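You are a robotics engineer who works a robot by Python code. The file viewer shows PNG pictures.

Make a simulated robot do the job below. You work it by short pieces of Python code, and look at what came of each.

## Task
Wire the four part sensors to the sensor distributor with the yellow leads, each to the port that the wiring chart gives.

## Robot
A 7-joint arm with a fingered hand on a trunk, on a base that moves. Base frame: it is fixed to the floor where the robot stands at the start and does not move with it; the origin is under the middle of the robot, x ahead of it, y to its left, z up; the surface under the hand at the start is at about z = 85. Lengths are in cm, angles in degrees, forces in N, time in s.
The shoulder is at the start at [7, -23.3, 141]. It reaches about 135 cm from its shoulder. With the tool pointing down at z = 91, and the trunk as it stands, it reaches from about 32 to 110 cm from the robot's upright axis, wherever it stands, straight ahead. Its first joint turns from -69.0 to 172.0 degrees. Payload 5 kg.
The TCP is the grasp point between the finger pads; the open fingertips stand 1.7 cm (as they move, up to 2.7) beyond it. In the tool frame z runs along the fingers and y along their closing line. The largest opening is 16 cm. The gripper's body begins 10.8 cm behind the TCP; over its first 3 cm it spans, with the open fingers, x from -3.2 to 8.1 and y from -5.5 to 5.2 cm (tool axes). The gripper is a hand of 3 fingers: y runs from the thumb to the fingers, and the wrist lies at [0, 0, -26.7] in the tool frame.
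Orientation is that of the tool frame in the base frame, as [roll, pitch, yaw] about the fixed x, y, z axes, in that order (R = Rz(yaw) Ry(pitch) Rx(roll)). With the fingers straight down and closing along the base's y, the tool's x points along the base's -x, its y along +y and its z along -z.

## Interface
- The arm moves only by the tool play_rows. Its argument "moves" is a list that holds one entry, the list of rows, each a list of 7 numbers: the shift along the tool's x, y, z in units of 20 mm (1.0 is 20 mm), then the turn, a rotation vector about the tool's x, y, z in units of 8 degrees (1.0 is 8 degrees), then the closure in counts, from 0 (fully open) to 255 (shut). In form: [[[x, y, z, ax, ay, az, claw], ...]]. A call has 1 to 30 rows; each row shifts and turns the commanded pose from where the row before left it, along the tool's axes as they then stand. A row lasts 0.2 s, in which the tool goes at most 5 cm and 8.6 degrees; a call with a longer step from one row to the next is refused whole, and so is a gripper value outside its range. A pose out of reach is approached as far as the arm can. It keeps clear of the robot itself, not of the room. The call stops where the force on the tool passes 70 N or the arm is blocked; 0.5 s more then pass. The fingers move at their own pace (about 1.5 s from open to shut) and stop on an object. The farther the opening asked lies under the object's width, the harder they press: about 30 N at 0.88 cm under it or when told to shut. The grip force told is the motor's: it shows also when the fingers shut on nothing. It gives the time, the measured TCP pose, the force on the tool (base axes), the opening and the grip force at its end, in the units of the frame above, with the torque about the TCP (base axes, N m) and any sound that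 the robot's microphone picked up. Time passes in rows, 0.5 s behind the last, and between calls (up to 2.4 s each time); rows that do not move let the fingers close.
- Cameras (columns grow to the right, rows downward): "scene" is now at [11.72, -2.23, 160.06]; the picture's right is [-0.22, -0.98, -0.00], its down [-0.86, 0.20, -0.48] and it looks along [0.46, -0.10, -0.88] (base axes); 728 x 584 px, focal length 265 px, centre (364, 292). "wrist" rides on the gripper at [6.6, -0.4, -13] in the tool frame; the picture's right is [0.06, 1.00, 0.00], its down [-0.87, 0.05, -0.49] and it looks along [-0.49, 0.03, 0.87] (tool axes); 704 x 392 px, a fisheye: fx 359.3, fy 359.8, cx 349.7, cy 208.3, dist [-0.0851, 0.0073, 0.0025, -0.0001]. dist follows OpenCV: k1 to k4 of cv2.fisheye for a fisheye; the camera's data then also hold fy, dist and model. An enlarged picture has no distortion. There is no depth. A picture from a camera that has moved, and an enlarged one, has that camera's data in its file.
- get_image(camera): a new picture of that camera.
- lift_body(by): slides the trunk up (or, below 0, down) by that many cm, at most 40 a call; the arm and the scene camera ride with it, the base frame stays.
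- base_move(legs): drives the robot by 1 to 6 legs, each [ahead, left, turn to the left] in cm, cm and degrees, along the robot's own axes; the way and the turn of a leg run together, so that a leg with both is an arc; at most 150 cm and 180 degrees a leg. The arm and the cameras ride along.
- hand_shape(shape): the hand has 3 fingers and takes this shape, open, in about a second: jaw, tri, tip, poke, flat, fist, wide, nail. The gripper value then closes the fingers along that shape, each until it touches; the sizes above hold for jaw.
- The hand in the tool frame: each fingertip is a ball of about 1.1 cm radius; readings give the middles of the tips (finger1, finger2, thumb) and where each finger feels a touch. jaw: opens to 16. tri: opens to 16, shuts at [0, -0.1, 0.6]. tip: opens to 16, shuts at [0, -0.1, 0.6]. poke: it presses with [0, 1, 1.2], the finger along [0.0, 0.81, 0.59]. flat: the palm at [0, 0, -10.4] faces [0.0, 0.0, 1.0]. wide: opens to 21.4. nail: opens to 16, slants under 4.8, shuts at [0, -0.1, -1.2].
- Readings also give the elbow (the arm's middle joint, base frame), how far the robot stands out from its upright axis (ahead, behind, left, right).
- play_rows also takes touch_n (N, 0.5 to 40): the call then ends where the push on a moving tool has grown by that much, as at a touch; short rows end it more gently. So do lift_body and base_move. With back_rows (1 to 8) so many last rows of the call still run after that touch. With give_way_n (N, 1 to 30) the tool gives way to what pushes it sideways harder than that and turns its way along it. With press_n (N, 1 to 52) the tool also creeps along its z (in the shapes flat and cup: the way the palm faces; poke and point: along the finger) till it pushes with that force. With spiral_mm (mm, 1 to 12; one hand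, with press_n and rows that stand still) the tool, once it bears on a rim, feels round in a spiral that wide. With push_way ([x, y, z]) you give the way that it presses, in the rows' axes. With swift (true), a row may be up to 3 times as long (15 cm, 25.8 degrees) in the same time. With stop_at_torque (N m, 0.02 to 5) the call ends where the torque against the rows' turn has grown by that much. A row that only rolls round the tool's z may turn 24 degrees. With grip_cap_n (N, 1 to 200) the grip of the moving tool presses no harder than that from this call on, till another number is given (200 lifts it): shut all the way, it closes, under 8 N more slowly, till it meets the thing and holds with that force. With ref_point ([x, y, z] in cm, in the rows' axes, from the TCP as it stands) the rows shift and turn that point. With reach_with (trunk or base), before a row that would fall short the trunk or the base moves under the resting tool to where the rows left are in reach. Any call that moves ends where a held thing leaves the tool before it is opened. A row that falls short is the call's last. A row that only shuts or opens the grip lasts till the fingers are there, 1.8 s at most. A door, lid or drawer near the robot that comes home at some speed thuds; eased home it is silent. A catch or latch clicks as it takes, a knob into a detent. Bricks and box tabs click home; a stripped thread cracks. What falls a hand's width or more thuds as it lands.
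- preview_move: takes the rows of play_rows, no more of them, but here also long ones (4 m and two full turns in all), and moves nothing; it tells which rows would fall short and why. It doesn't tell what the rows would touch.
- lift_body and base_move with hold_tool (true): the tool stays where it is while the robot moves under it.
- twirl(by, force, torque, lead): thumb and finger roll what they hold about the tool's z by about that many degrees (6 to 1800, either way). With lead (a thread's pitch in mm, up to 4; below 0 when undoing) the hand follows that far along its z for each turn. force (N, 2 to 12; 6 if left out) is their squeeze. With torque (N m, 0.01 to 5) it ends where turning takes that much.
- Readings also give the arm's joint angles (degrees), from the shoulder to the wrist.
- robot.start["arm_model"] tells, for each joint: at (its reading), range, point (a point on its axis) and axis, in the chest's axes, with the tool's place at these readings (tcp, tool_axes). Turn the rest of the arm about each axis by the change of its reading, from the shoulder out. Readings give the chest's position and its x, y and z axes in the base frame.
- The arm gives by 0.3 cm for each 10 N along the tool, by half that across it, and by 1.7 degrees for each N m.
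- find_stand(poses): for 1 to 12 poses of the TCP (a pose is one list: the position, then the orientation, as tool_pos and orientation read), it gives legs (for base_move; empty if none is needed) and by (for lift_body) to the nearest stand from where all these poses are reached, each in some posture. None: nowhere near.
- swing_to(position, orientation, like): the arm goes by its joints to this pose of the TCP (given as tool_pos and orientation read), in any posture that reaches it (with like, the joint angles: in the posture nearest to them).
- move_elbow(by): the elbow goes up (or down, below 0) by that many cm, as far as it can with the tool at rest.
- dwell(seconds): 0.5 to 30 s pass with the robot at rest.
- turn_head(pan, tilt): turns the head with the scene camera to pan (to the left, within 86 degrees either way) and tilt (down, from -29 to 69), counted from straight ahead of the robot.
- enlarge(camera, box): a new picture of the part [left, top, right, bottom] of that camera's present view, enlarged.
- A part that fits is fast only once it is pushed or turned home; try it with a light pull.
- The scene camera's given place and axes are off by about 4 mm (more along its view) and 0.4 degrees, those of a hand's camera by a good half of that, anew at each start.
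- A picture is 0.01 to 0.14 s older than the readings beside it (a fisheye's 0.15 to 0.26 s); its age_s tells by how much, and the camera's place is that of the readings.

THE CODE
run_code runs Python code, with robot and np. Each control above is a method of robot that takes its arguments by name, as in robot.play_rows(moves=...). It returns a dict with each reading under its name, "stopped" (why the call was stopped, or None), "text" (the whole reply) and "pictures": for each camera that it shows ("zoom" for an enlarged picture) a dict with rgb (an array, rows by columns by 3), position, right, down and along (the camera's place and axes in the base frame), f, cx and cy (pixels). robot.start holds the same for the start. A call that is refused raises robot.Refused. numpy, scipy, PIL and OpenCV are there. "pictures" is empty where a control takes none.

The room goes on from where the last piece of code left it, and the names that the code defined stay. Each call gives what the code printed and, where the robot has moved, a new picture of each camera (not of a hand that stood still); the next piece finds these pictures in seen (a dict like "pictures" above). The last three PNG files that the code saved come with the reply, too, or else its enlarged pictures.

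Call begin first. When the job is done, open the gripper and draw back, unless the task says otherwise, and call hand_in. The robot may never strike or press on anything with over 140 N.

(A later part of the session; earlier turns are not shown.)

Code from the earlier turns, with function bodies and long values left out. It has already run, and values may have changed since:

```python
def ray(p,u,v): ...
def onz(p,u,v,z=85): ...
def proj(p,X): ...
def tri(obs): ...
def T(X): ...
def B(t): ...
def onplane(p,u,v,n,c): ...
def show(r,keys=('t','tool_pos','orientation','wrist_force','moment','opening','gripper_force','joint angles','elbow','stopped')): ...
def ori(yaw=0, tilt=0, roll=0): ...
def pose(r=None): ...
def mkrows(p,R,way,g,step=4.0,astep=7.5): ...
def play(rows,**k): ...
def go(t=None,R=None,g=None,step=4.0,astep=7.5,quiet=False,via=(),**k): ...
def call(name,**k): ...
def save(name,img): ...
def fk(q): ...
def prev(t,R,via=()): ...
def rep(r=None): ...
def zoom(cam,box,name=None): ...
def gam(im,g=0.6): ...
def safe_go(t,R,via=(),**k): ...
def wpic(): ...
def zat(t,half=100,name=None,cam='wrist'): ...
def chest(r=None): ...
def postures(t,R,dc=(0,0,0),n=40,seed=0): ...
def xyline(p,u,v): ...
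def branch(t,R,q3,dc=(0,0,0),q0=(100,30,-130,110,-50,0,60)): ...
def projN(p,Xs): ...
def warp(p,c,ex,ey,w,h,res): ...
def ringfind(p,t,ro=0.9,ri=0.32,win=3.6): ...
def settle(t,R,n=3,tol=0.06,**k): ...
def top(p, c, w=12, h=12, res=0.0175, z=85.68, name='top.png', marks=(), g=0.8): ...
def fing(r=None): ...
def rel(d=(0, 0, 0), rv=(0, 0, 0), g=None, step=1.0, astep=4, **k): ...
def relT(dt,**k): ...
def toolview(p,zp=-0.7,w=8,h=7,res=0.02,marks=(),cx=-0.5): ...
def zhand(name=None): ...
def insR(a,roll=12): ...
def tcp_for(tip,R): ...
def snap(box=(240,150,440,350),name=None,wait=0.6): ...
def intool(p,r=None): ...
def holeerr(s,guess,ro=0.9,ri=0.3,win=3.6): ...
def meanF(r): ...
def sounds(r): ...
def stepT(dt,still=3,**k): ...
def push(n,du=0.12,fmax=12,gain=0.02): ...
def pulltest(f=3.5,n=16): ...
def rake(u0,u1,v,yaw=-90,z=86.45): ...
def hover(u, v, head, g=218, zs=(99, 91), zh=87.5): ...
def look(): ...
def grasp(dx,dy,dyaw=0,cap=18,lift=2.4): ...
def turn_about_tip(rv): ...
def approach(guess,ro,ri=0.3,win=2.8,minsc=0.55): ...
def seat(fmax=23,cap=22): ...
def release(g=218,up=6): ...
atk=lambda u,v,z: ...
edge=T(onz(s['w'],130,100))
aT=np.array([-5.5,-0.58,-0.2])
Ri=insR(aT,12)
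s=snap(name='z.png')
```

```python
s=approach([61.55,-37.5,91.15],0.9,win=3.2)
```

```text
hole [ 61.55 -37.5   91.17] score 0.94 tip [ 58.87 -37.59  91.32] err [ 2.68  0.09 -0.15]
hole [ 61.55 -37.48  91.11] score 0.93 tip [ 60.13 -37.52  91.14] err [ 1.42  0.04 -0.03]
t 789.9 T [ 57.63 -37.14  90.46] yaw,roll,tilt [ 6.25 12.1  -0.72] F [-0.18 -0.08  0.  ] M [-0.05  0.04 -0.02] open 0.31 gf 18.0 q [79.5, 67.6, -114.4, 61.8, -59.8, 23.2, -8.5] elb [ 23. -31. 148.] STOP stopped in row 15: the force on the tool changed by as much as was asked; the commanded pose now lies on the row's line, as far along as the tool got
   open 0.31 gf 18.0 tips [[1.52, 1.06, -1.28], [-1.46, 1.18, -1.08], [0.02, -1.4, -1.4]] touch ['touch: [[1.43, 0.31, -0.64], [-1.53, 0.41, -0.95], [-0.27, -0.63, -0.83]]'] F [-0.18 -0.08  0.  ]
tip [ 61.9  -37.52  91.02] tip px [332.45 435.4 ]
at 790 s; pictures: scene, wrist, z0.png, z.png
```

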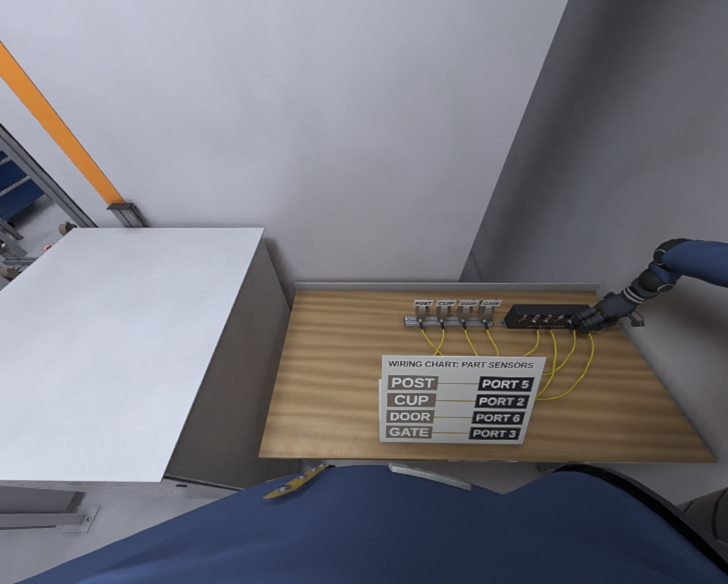

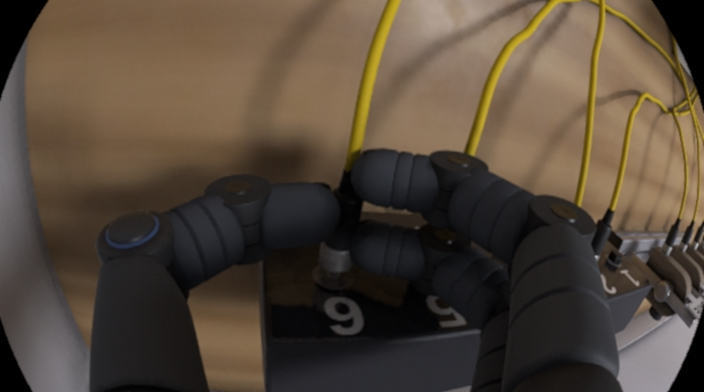

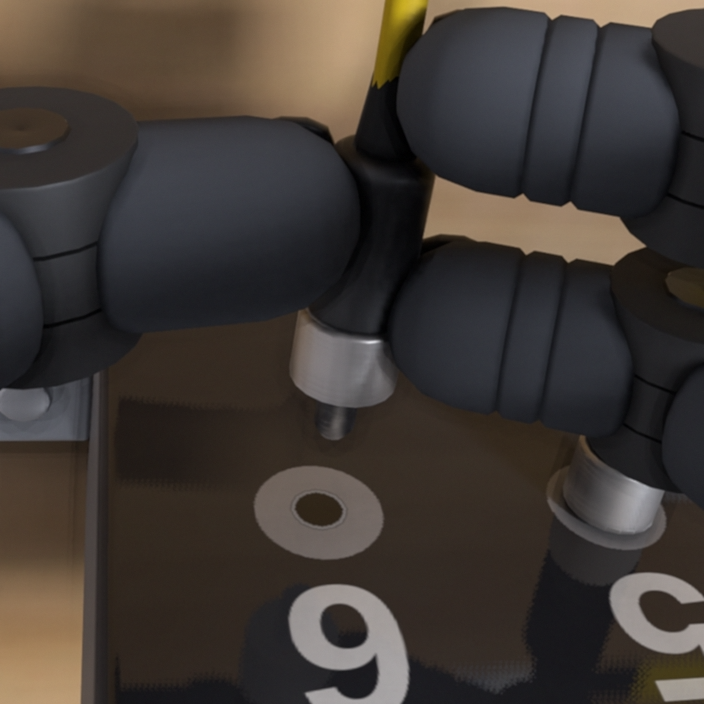

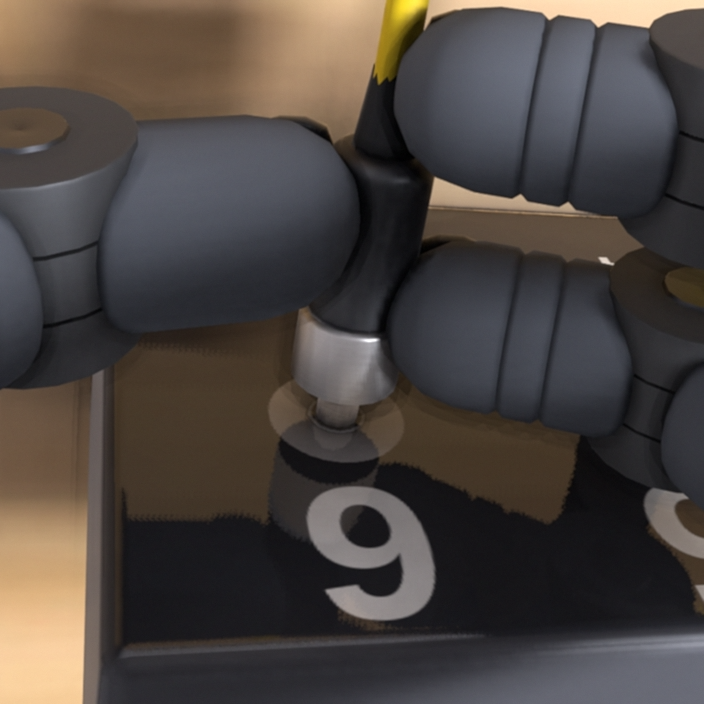

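```python
ok=seat()
```

```text
0.13 T [ 57.61 -37.24  90.4 ] F [-2.51  0.95  0.21] open 0.21 touch [[1.49, 0.45, -0.67], [-1.56, 0.52, -1.0], [-0.27, -0.62, -0.85]] [] 
0.26 T [ 57.65 -37.21  90.37] F [-4.91  0.51  0.62] open 0.2 touch [[1.5, 0.25, -0.62], [-1.61, 0.4, -1.0], [-0.24, -0.53, -0.82]] [] 
0.39 T [ 57.7  -37.28  90.3 ] F [-6.55 -0.09  1.04] open 0.2 touch [[1.51, 0.36, -0.56], [-1.6, 0.43, -0.97], [-0.2, -0.61, -0.82]] [] 
0.52 T [ 57.74 -37.27  90.34] F [-7.91 -0.03  0.22] open 0.2 touch [[1.42, 0.4, -0.64], [-1.59, 0.42, -1.04], [-0.13, -0.62, -0.77]] [] 
0.65 T [ 57.97 -37.17  90.4 ] F [-8.86 -0.33 -0.34] open 0.2 touch [[1.52, 0.25, -0.57], [-1.57, 0.37, -1.03], [-0.16, -0.65, -0.74]] [] 
0.78 T [ 57.95 -37.16  90.45] F [-11.69   0.34  -0.12] open 0.19 touch [[1.6, 0.34, -0.54], [-1.61, 0.37, -0.98], [-0.21, -0.59, -0.78]] [] 
0.91 T [ 58.25 -37.21  90.42] F [-9.6  -0.24  0.35] open 0.19 touch [[1.47, 0.33, -0.44], [-1.62, 0.39, -0.96], [-0.19, -0.6, -0.77]] [] 
1.04 T [ 58.3  -37.21  90.39] F [-9.41  0.28  1.5 ] open 0.19 touch [[1.53, 0.26, -0.47], [-1.55, 0.32, -0.96], [-0.16, -0.65, -0.78]] ['heard: snap'] 
0.12 T [ 58.37 -37.25  90.46] F [-10.83   0.23   1.53] open 0.19 touch [[1.4, 0.28, -0.53], [-1.56, 0.38, -1.04], [-0.19, -0.55, -0.79]] [] 
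0.24 T [ 58.38 -37.27  90.46] F [-13.49   1.26   2.99] open 0.19 touch [[1.47, 0.24, -0.48], [-1.6, 0.49, -1.0], [-0.2, -0.59, -0.73]] [] 
0.36 T [ 58.38 -37.25  90.5 ] F [-15.97   0.65   1.87] open 0.16 touch [[1.49, 0.33, -0.51], [-1.57, 0.5, -0.9], [-0.25, -0.61, -0.79]] [] 
0.48 T [ 58.28 -37.3   90.6 ] F [-18.12   1.5    0.48] open 0.14 touch [[1.44, 0.34, -0.53], [-1.64, 0.49, -1.0], [-0.17, -0.56, -0.69]] [] 
True [ 62.59 -37.54  91.17]
at 804 s; pictures: scene, wrist, z.png
```

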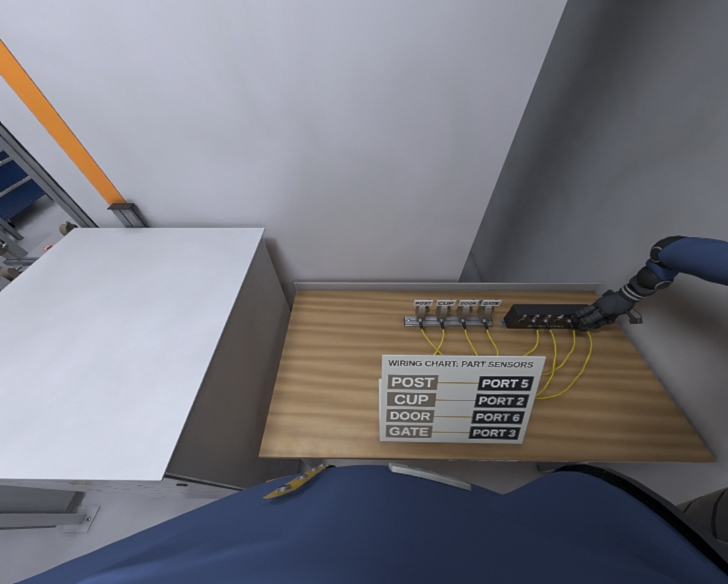

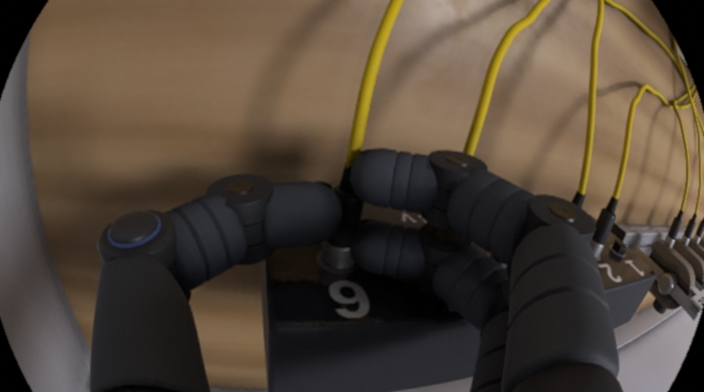

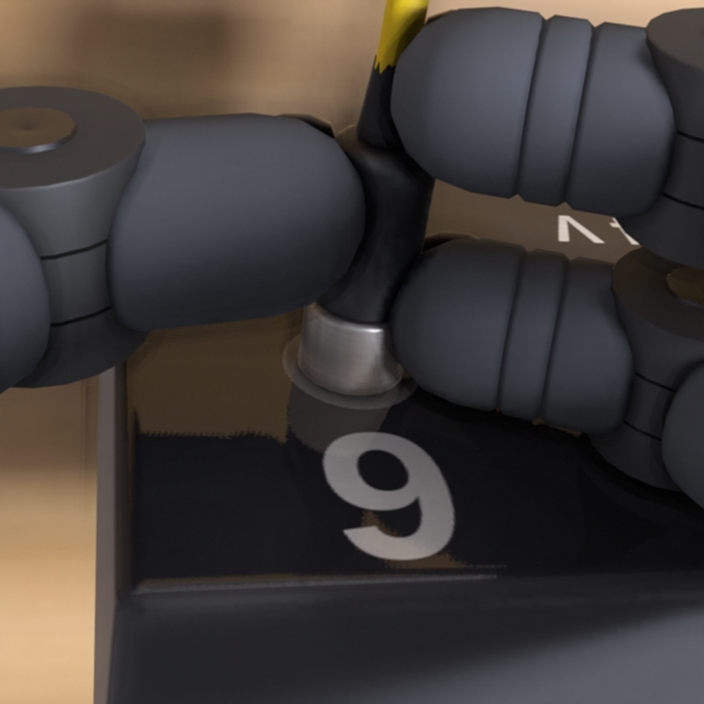

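```python
F=pulltest(2.8)
release(g=224)
safe_go([54,-34,106],ori(0,0))
play([[0,0,0,0,0,0,0]])
safe_go([62,-28.5,109],ori(0,-8),step=2)
call('dwell',seconds=0.6);za=zat([60,-28.7,91.2],165,'f1.png')
safe_go([62,10.5,112],ori(0,-8),via=[([60,-12,113],ori(0,-5))],step=2.5)
call('dwell',seconds=0.6);zb=zat([60,10.5,91.2],185,'f2.png')
a=top(za,[59,-28.7],26,9,0.022,z=91.2,name=None,g=0.6);b=top(zb,[59,10.5],30,9,0.0254,z=91.2,name=None,g=0.6)
w_=min(a.shape[1],b.shape[1]);save('top.png',np.vstack([a[:,:w_],b[:,:w_]]))
```

```text
pull [ 58.28 -37.3   90.6 ] [-14.42   1.71   0.76] []
  pull [ 58.28 -37.3   90.65] [-8.26 -2.86  0.19] []
  pull [ 58.26 -37.26  90.65] [-1.84 -4.24  0.17] []
  pull [ 58.31 -37.12  90.56] [ 1.69 -4.02 -1.83] []
  pull [ 58.29 -37.13  90.55] [ 3.97 -3.5  -1.7 ] []
[ 2.65 -4.54 -1.3 ]
   open 2.06 gf 0.1 tips [[1.46, 2.12, -1.17], [-1.53, 2.06, -1.19], [-0.02, -2.17, -1.32]] touch [] F [-0.84  0.73 -0.1 ]
t 816.5 T [ 57.11 -38.2   96.41] yaw,roll,tilt [ 6.37 12.1  -0.61] F [-1.13  1.16 -0.5 ] M [0.01 0.   0.03] open 2.05 gf 0.0 q [84.3, 70.7, -112.7, 64.3, -66.3, 21.4, -10.6] elb [ 21. -32. 150.]  
t 818.3 T [ 54.19 -33.92 106.22] yaw,roll,tilt [-0.  -0.1  0. ] F [-0.28  0.42 -0.2 ] M [-0.01 -0.    0.03] open 2.05 gf 0.0 q [94.0, 80.2, -107.5, 88.4, -76.3, 0.6, 8.3] elb [ 12. -35. 153.]  
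t 821.7 T [ 61.58 -28.73 109.06] yaw,roll,tilt [-0.06  0.4  -8.  ] F [-0.61 -0.36 -0.6 ] M [0.04 0.02 0.04] open 16.0 gf 0.1 q [105.2, 65.3, -123.3, 79.0, -79.8, 11.5, 12.2] elb [ 25. -30. 158.]  
t 826.2 T [ 62.05  10.55 111.74] yaw,roll,tilt [-0.23 -0.5  -8.  ] F [-0.36 -0.69  0.6 ] M [0.02 0.01 0.01] open 16.0 gf 0.1 q [106.6, 46.1, -120.7, 106.1, -73.8, 12.0, 57.6] elb [ 39. -18. 163.]
at 827 s; pictures: scene, wrist, f1.png, f2.png, top.png
```

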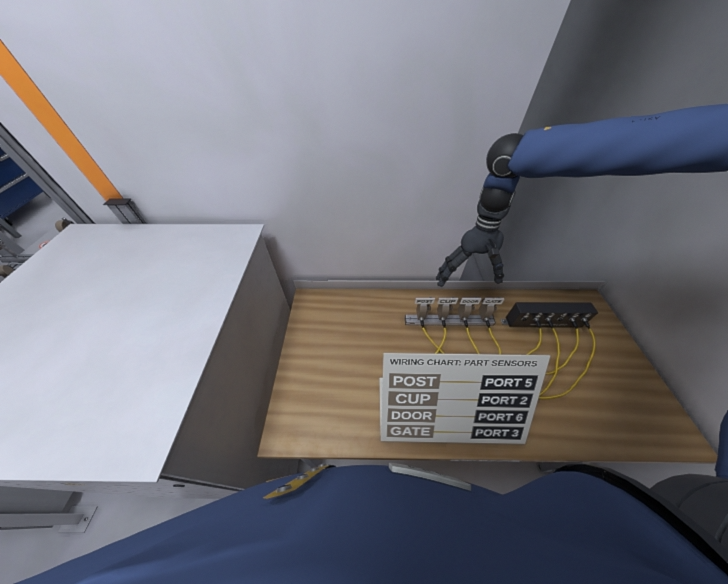

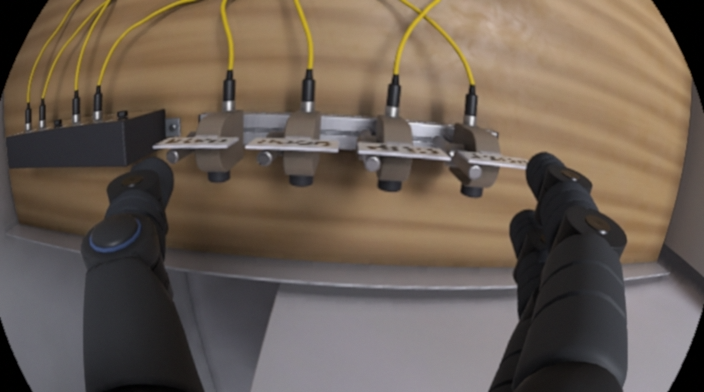

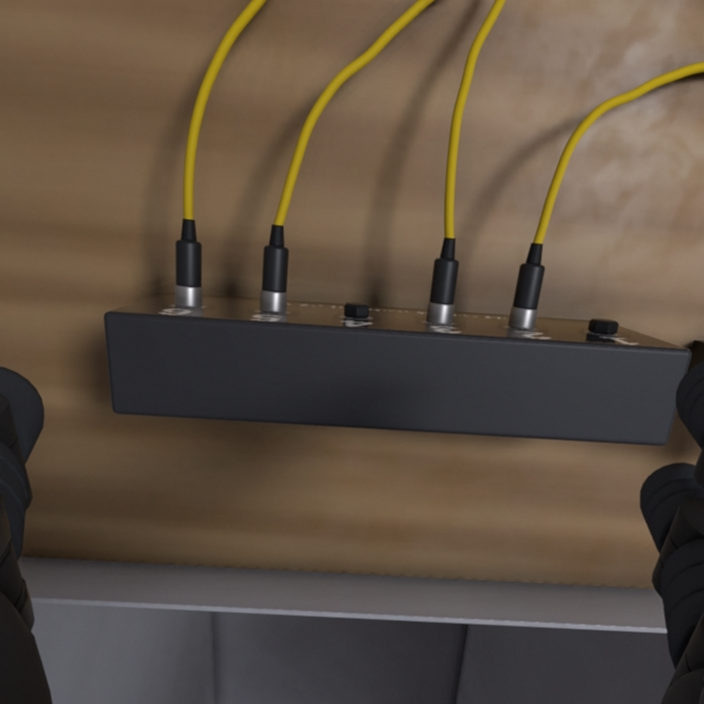

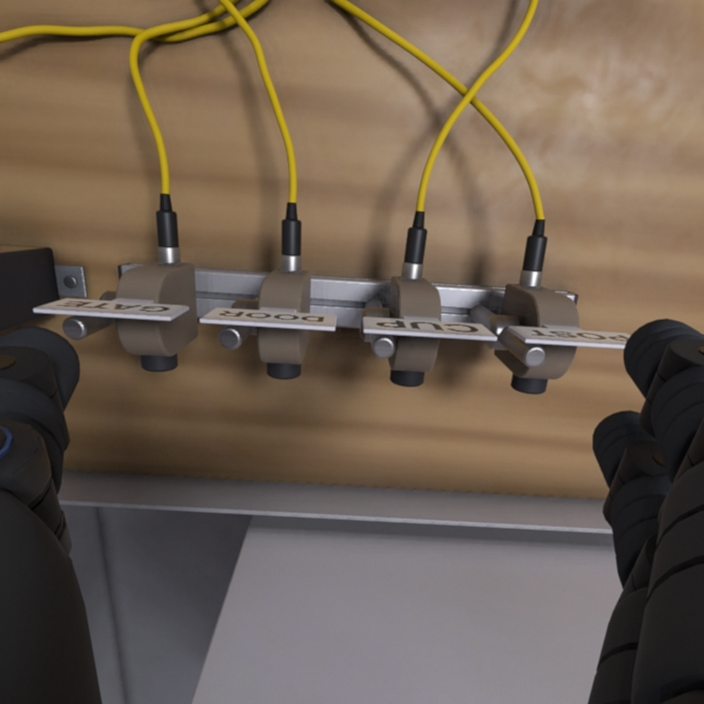

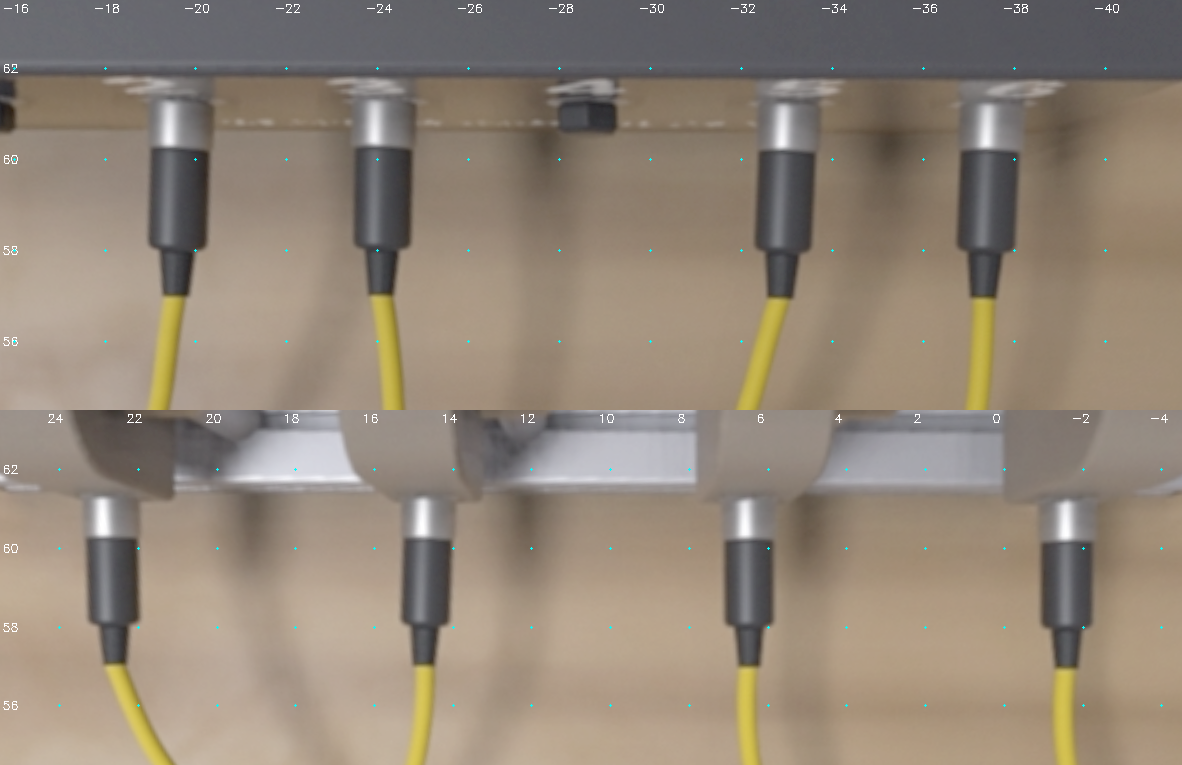

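```python
safe_go([52,-8,120],ori(0,-5),step=2.5)
call('dwell',seconds=2);w=wpic();zz=zoom('wrist',[130,0,650,300]);top(w,[47,-7],72,36,0.06)
zoom('scene',[360,270,640,460],'s.png');fing()
```

```text
t 829.2 T [ 51.91  -8.1  119.78] yaw,roll,tilt [ 0.27  0.3  -5.1 ] F [-0.2  -0.84 -0.2 ] M [-0.01 -0.    0.01] open 16.0 gf 0.0 q [120.4, 69.2, -124.2, 115.0, -84.3, 10.4, 42.7] elb [ 20. -32. 162.]  
   open 16.0 gf 0.1 tips [[1.5, 8.98, 0.69], [-1.52, 9.04, 0.72], [0.03, -9.22, 0.47]] touch [] F [-0.61  0.18  1.  ]
at 831 s; pictures: scene, wrist, top.png, s.png
```

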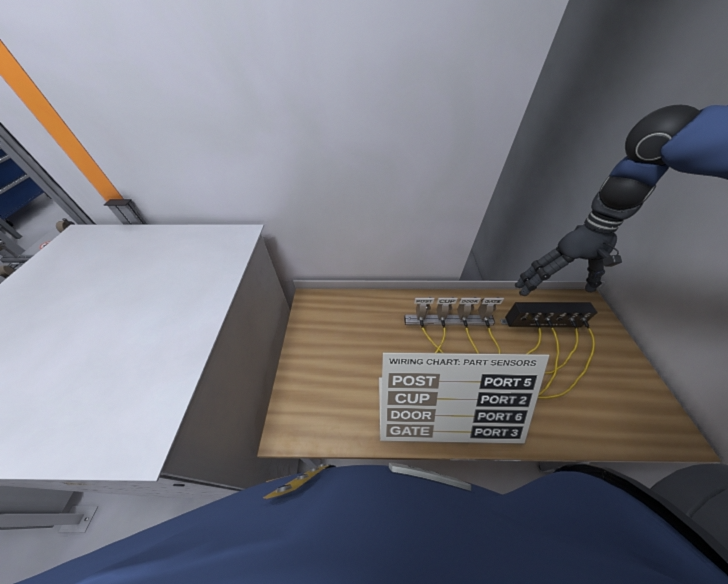

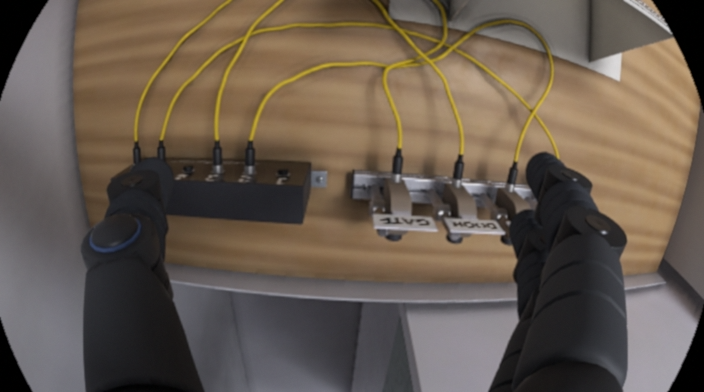

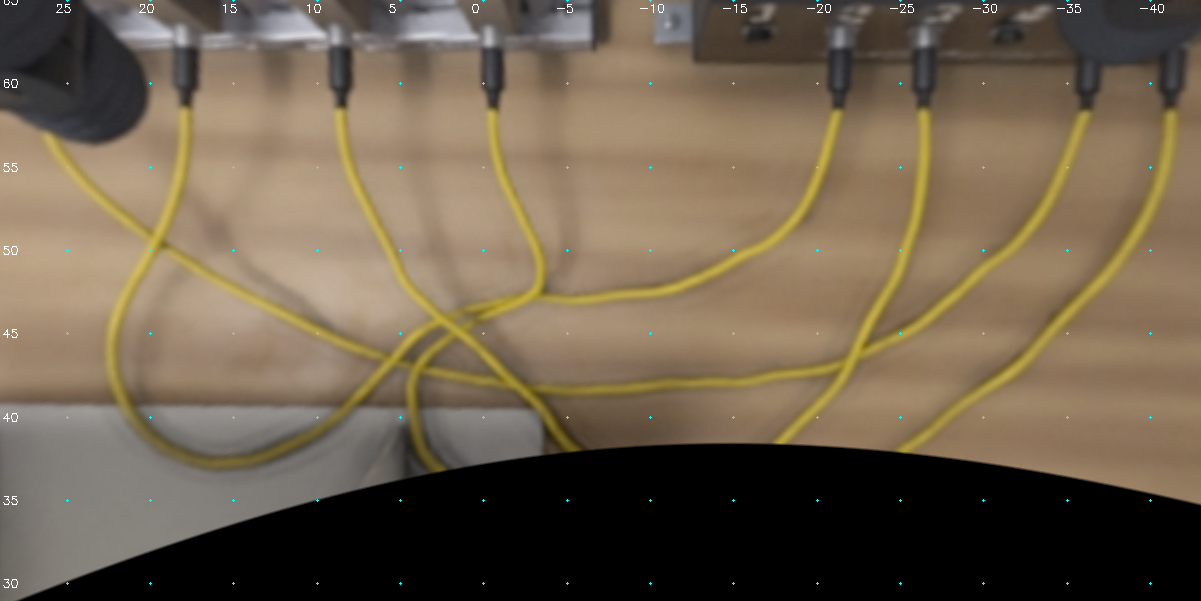

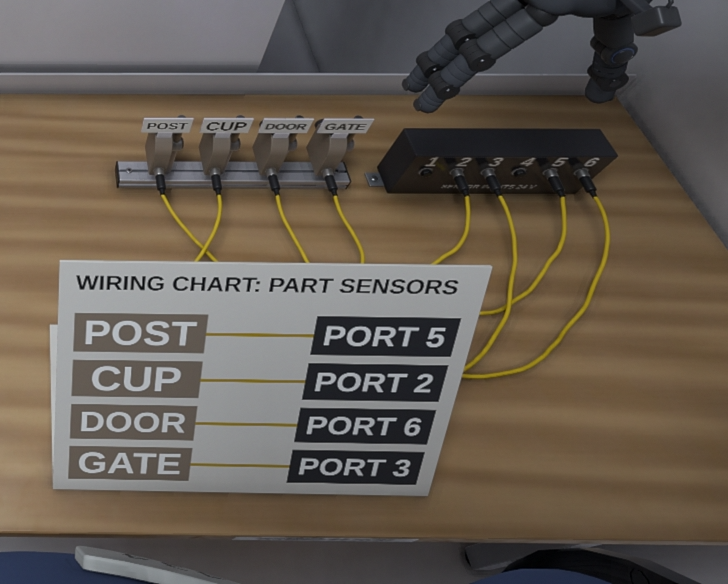

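Request:
hand_in()

```text
Handed in.
```

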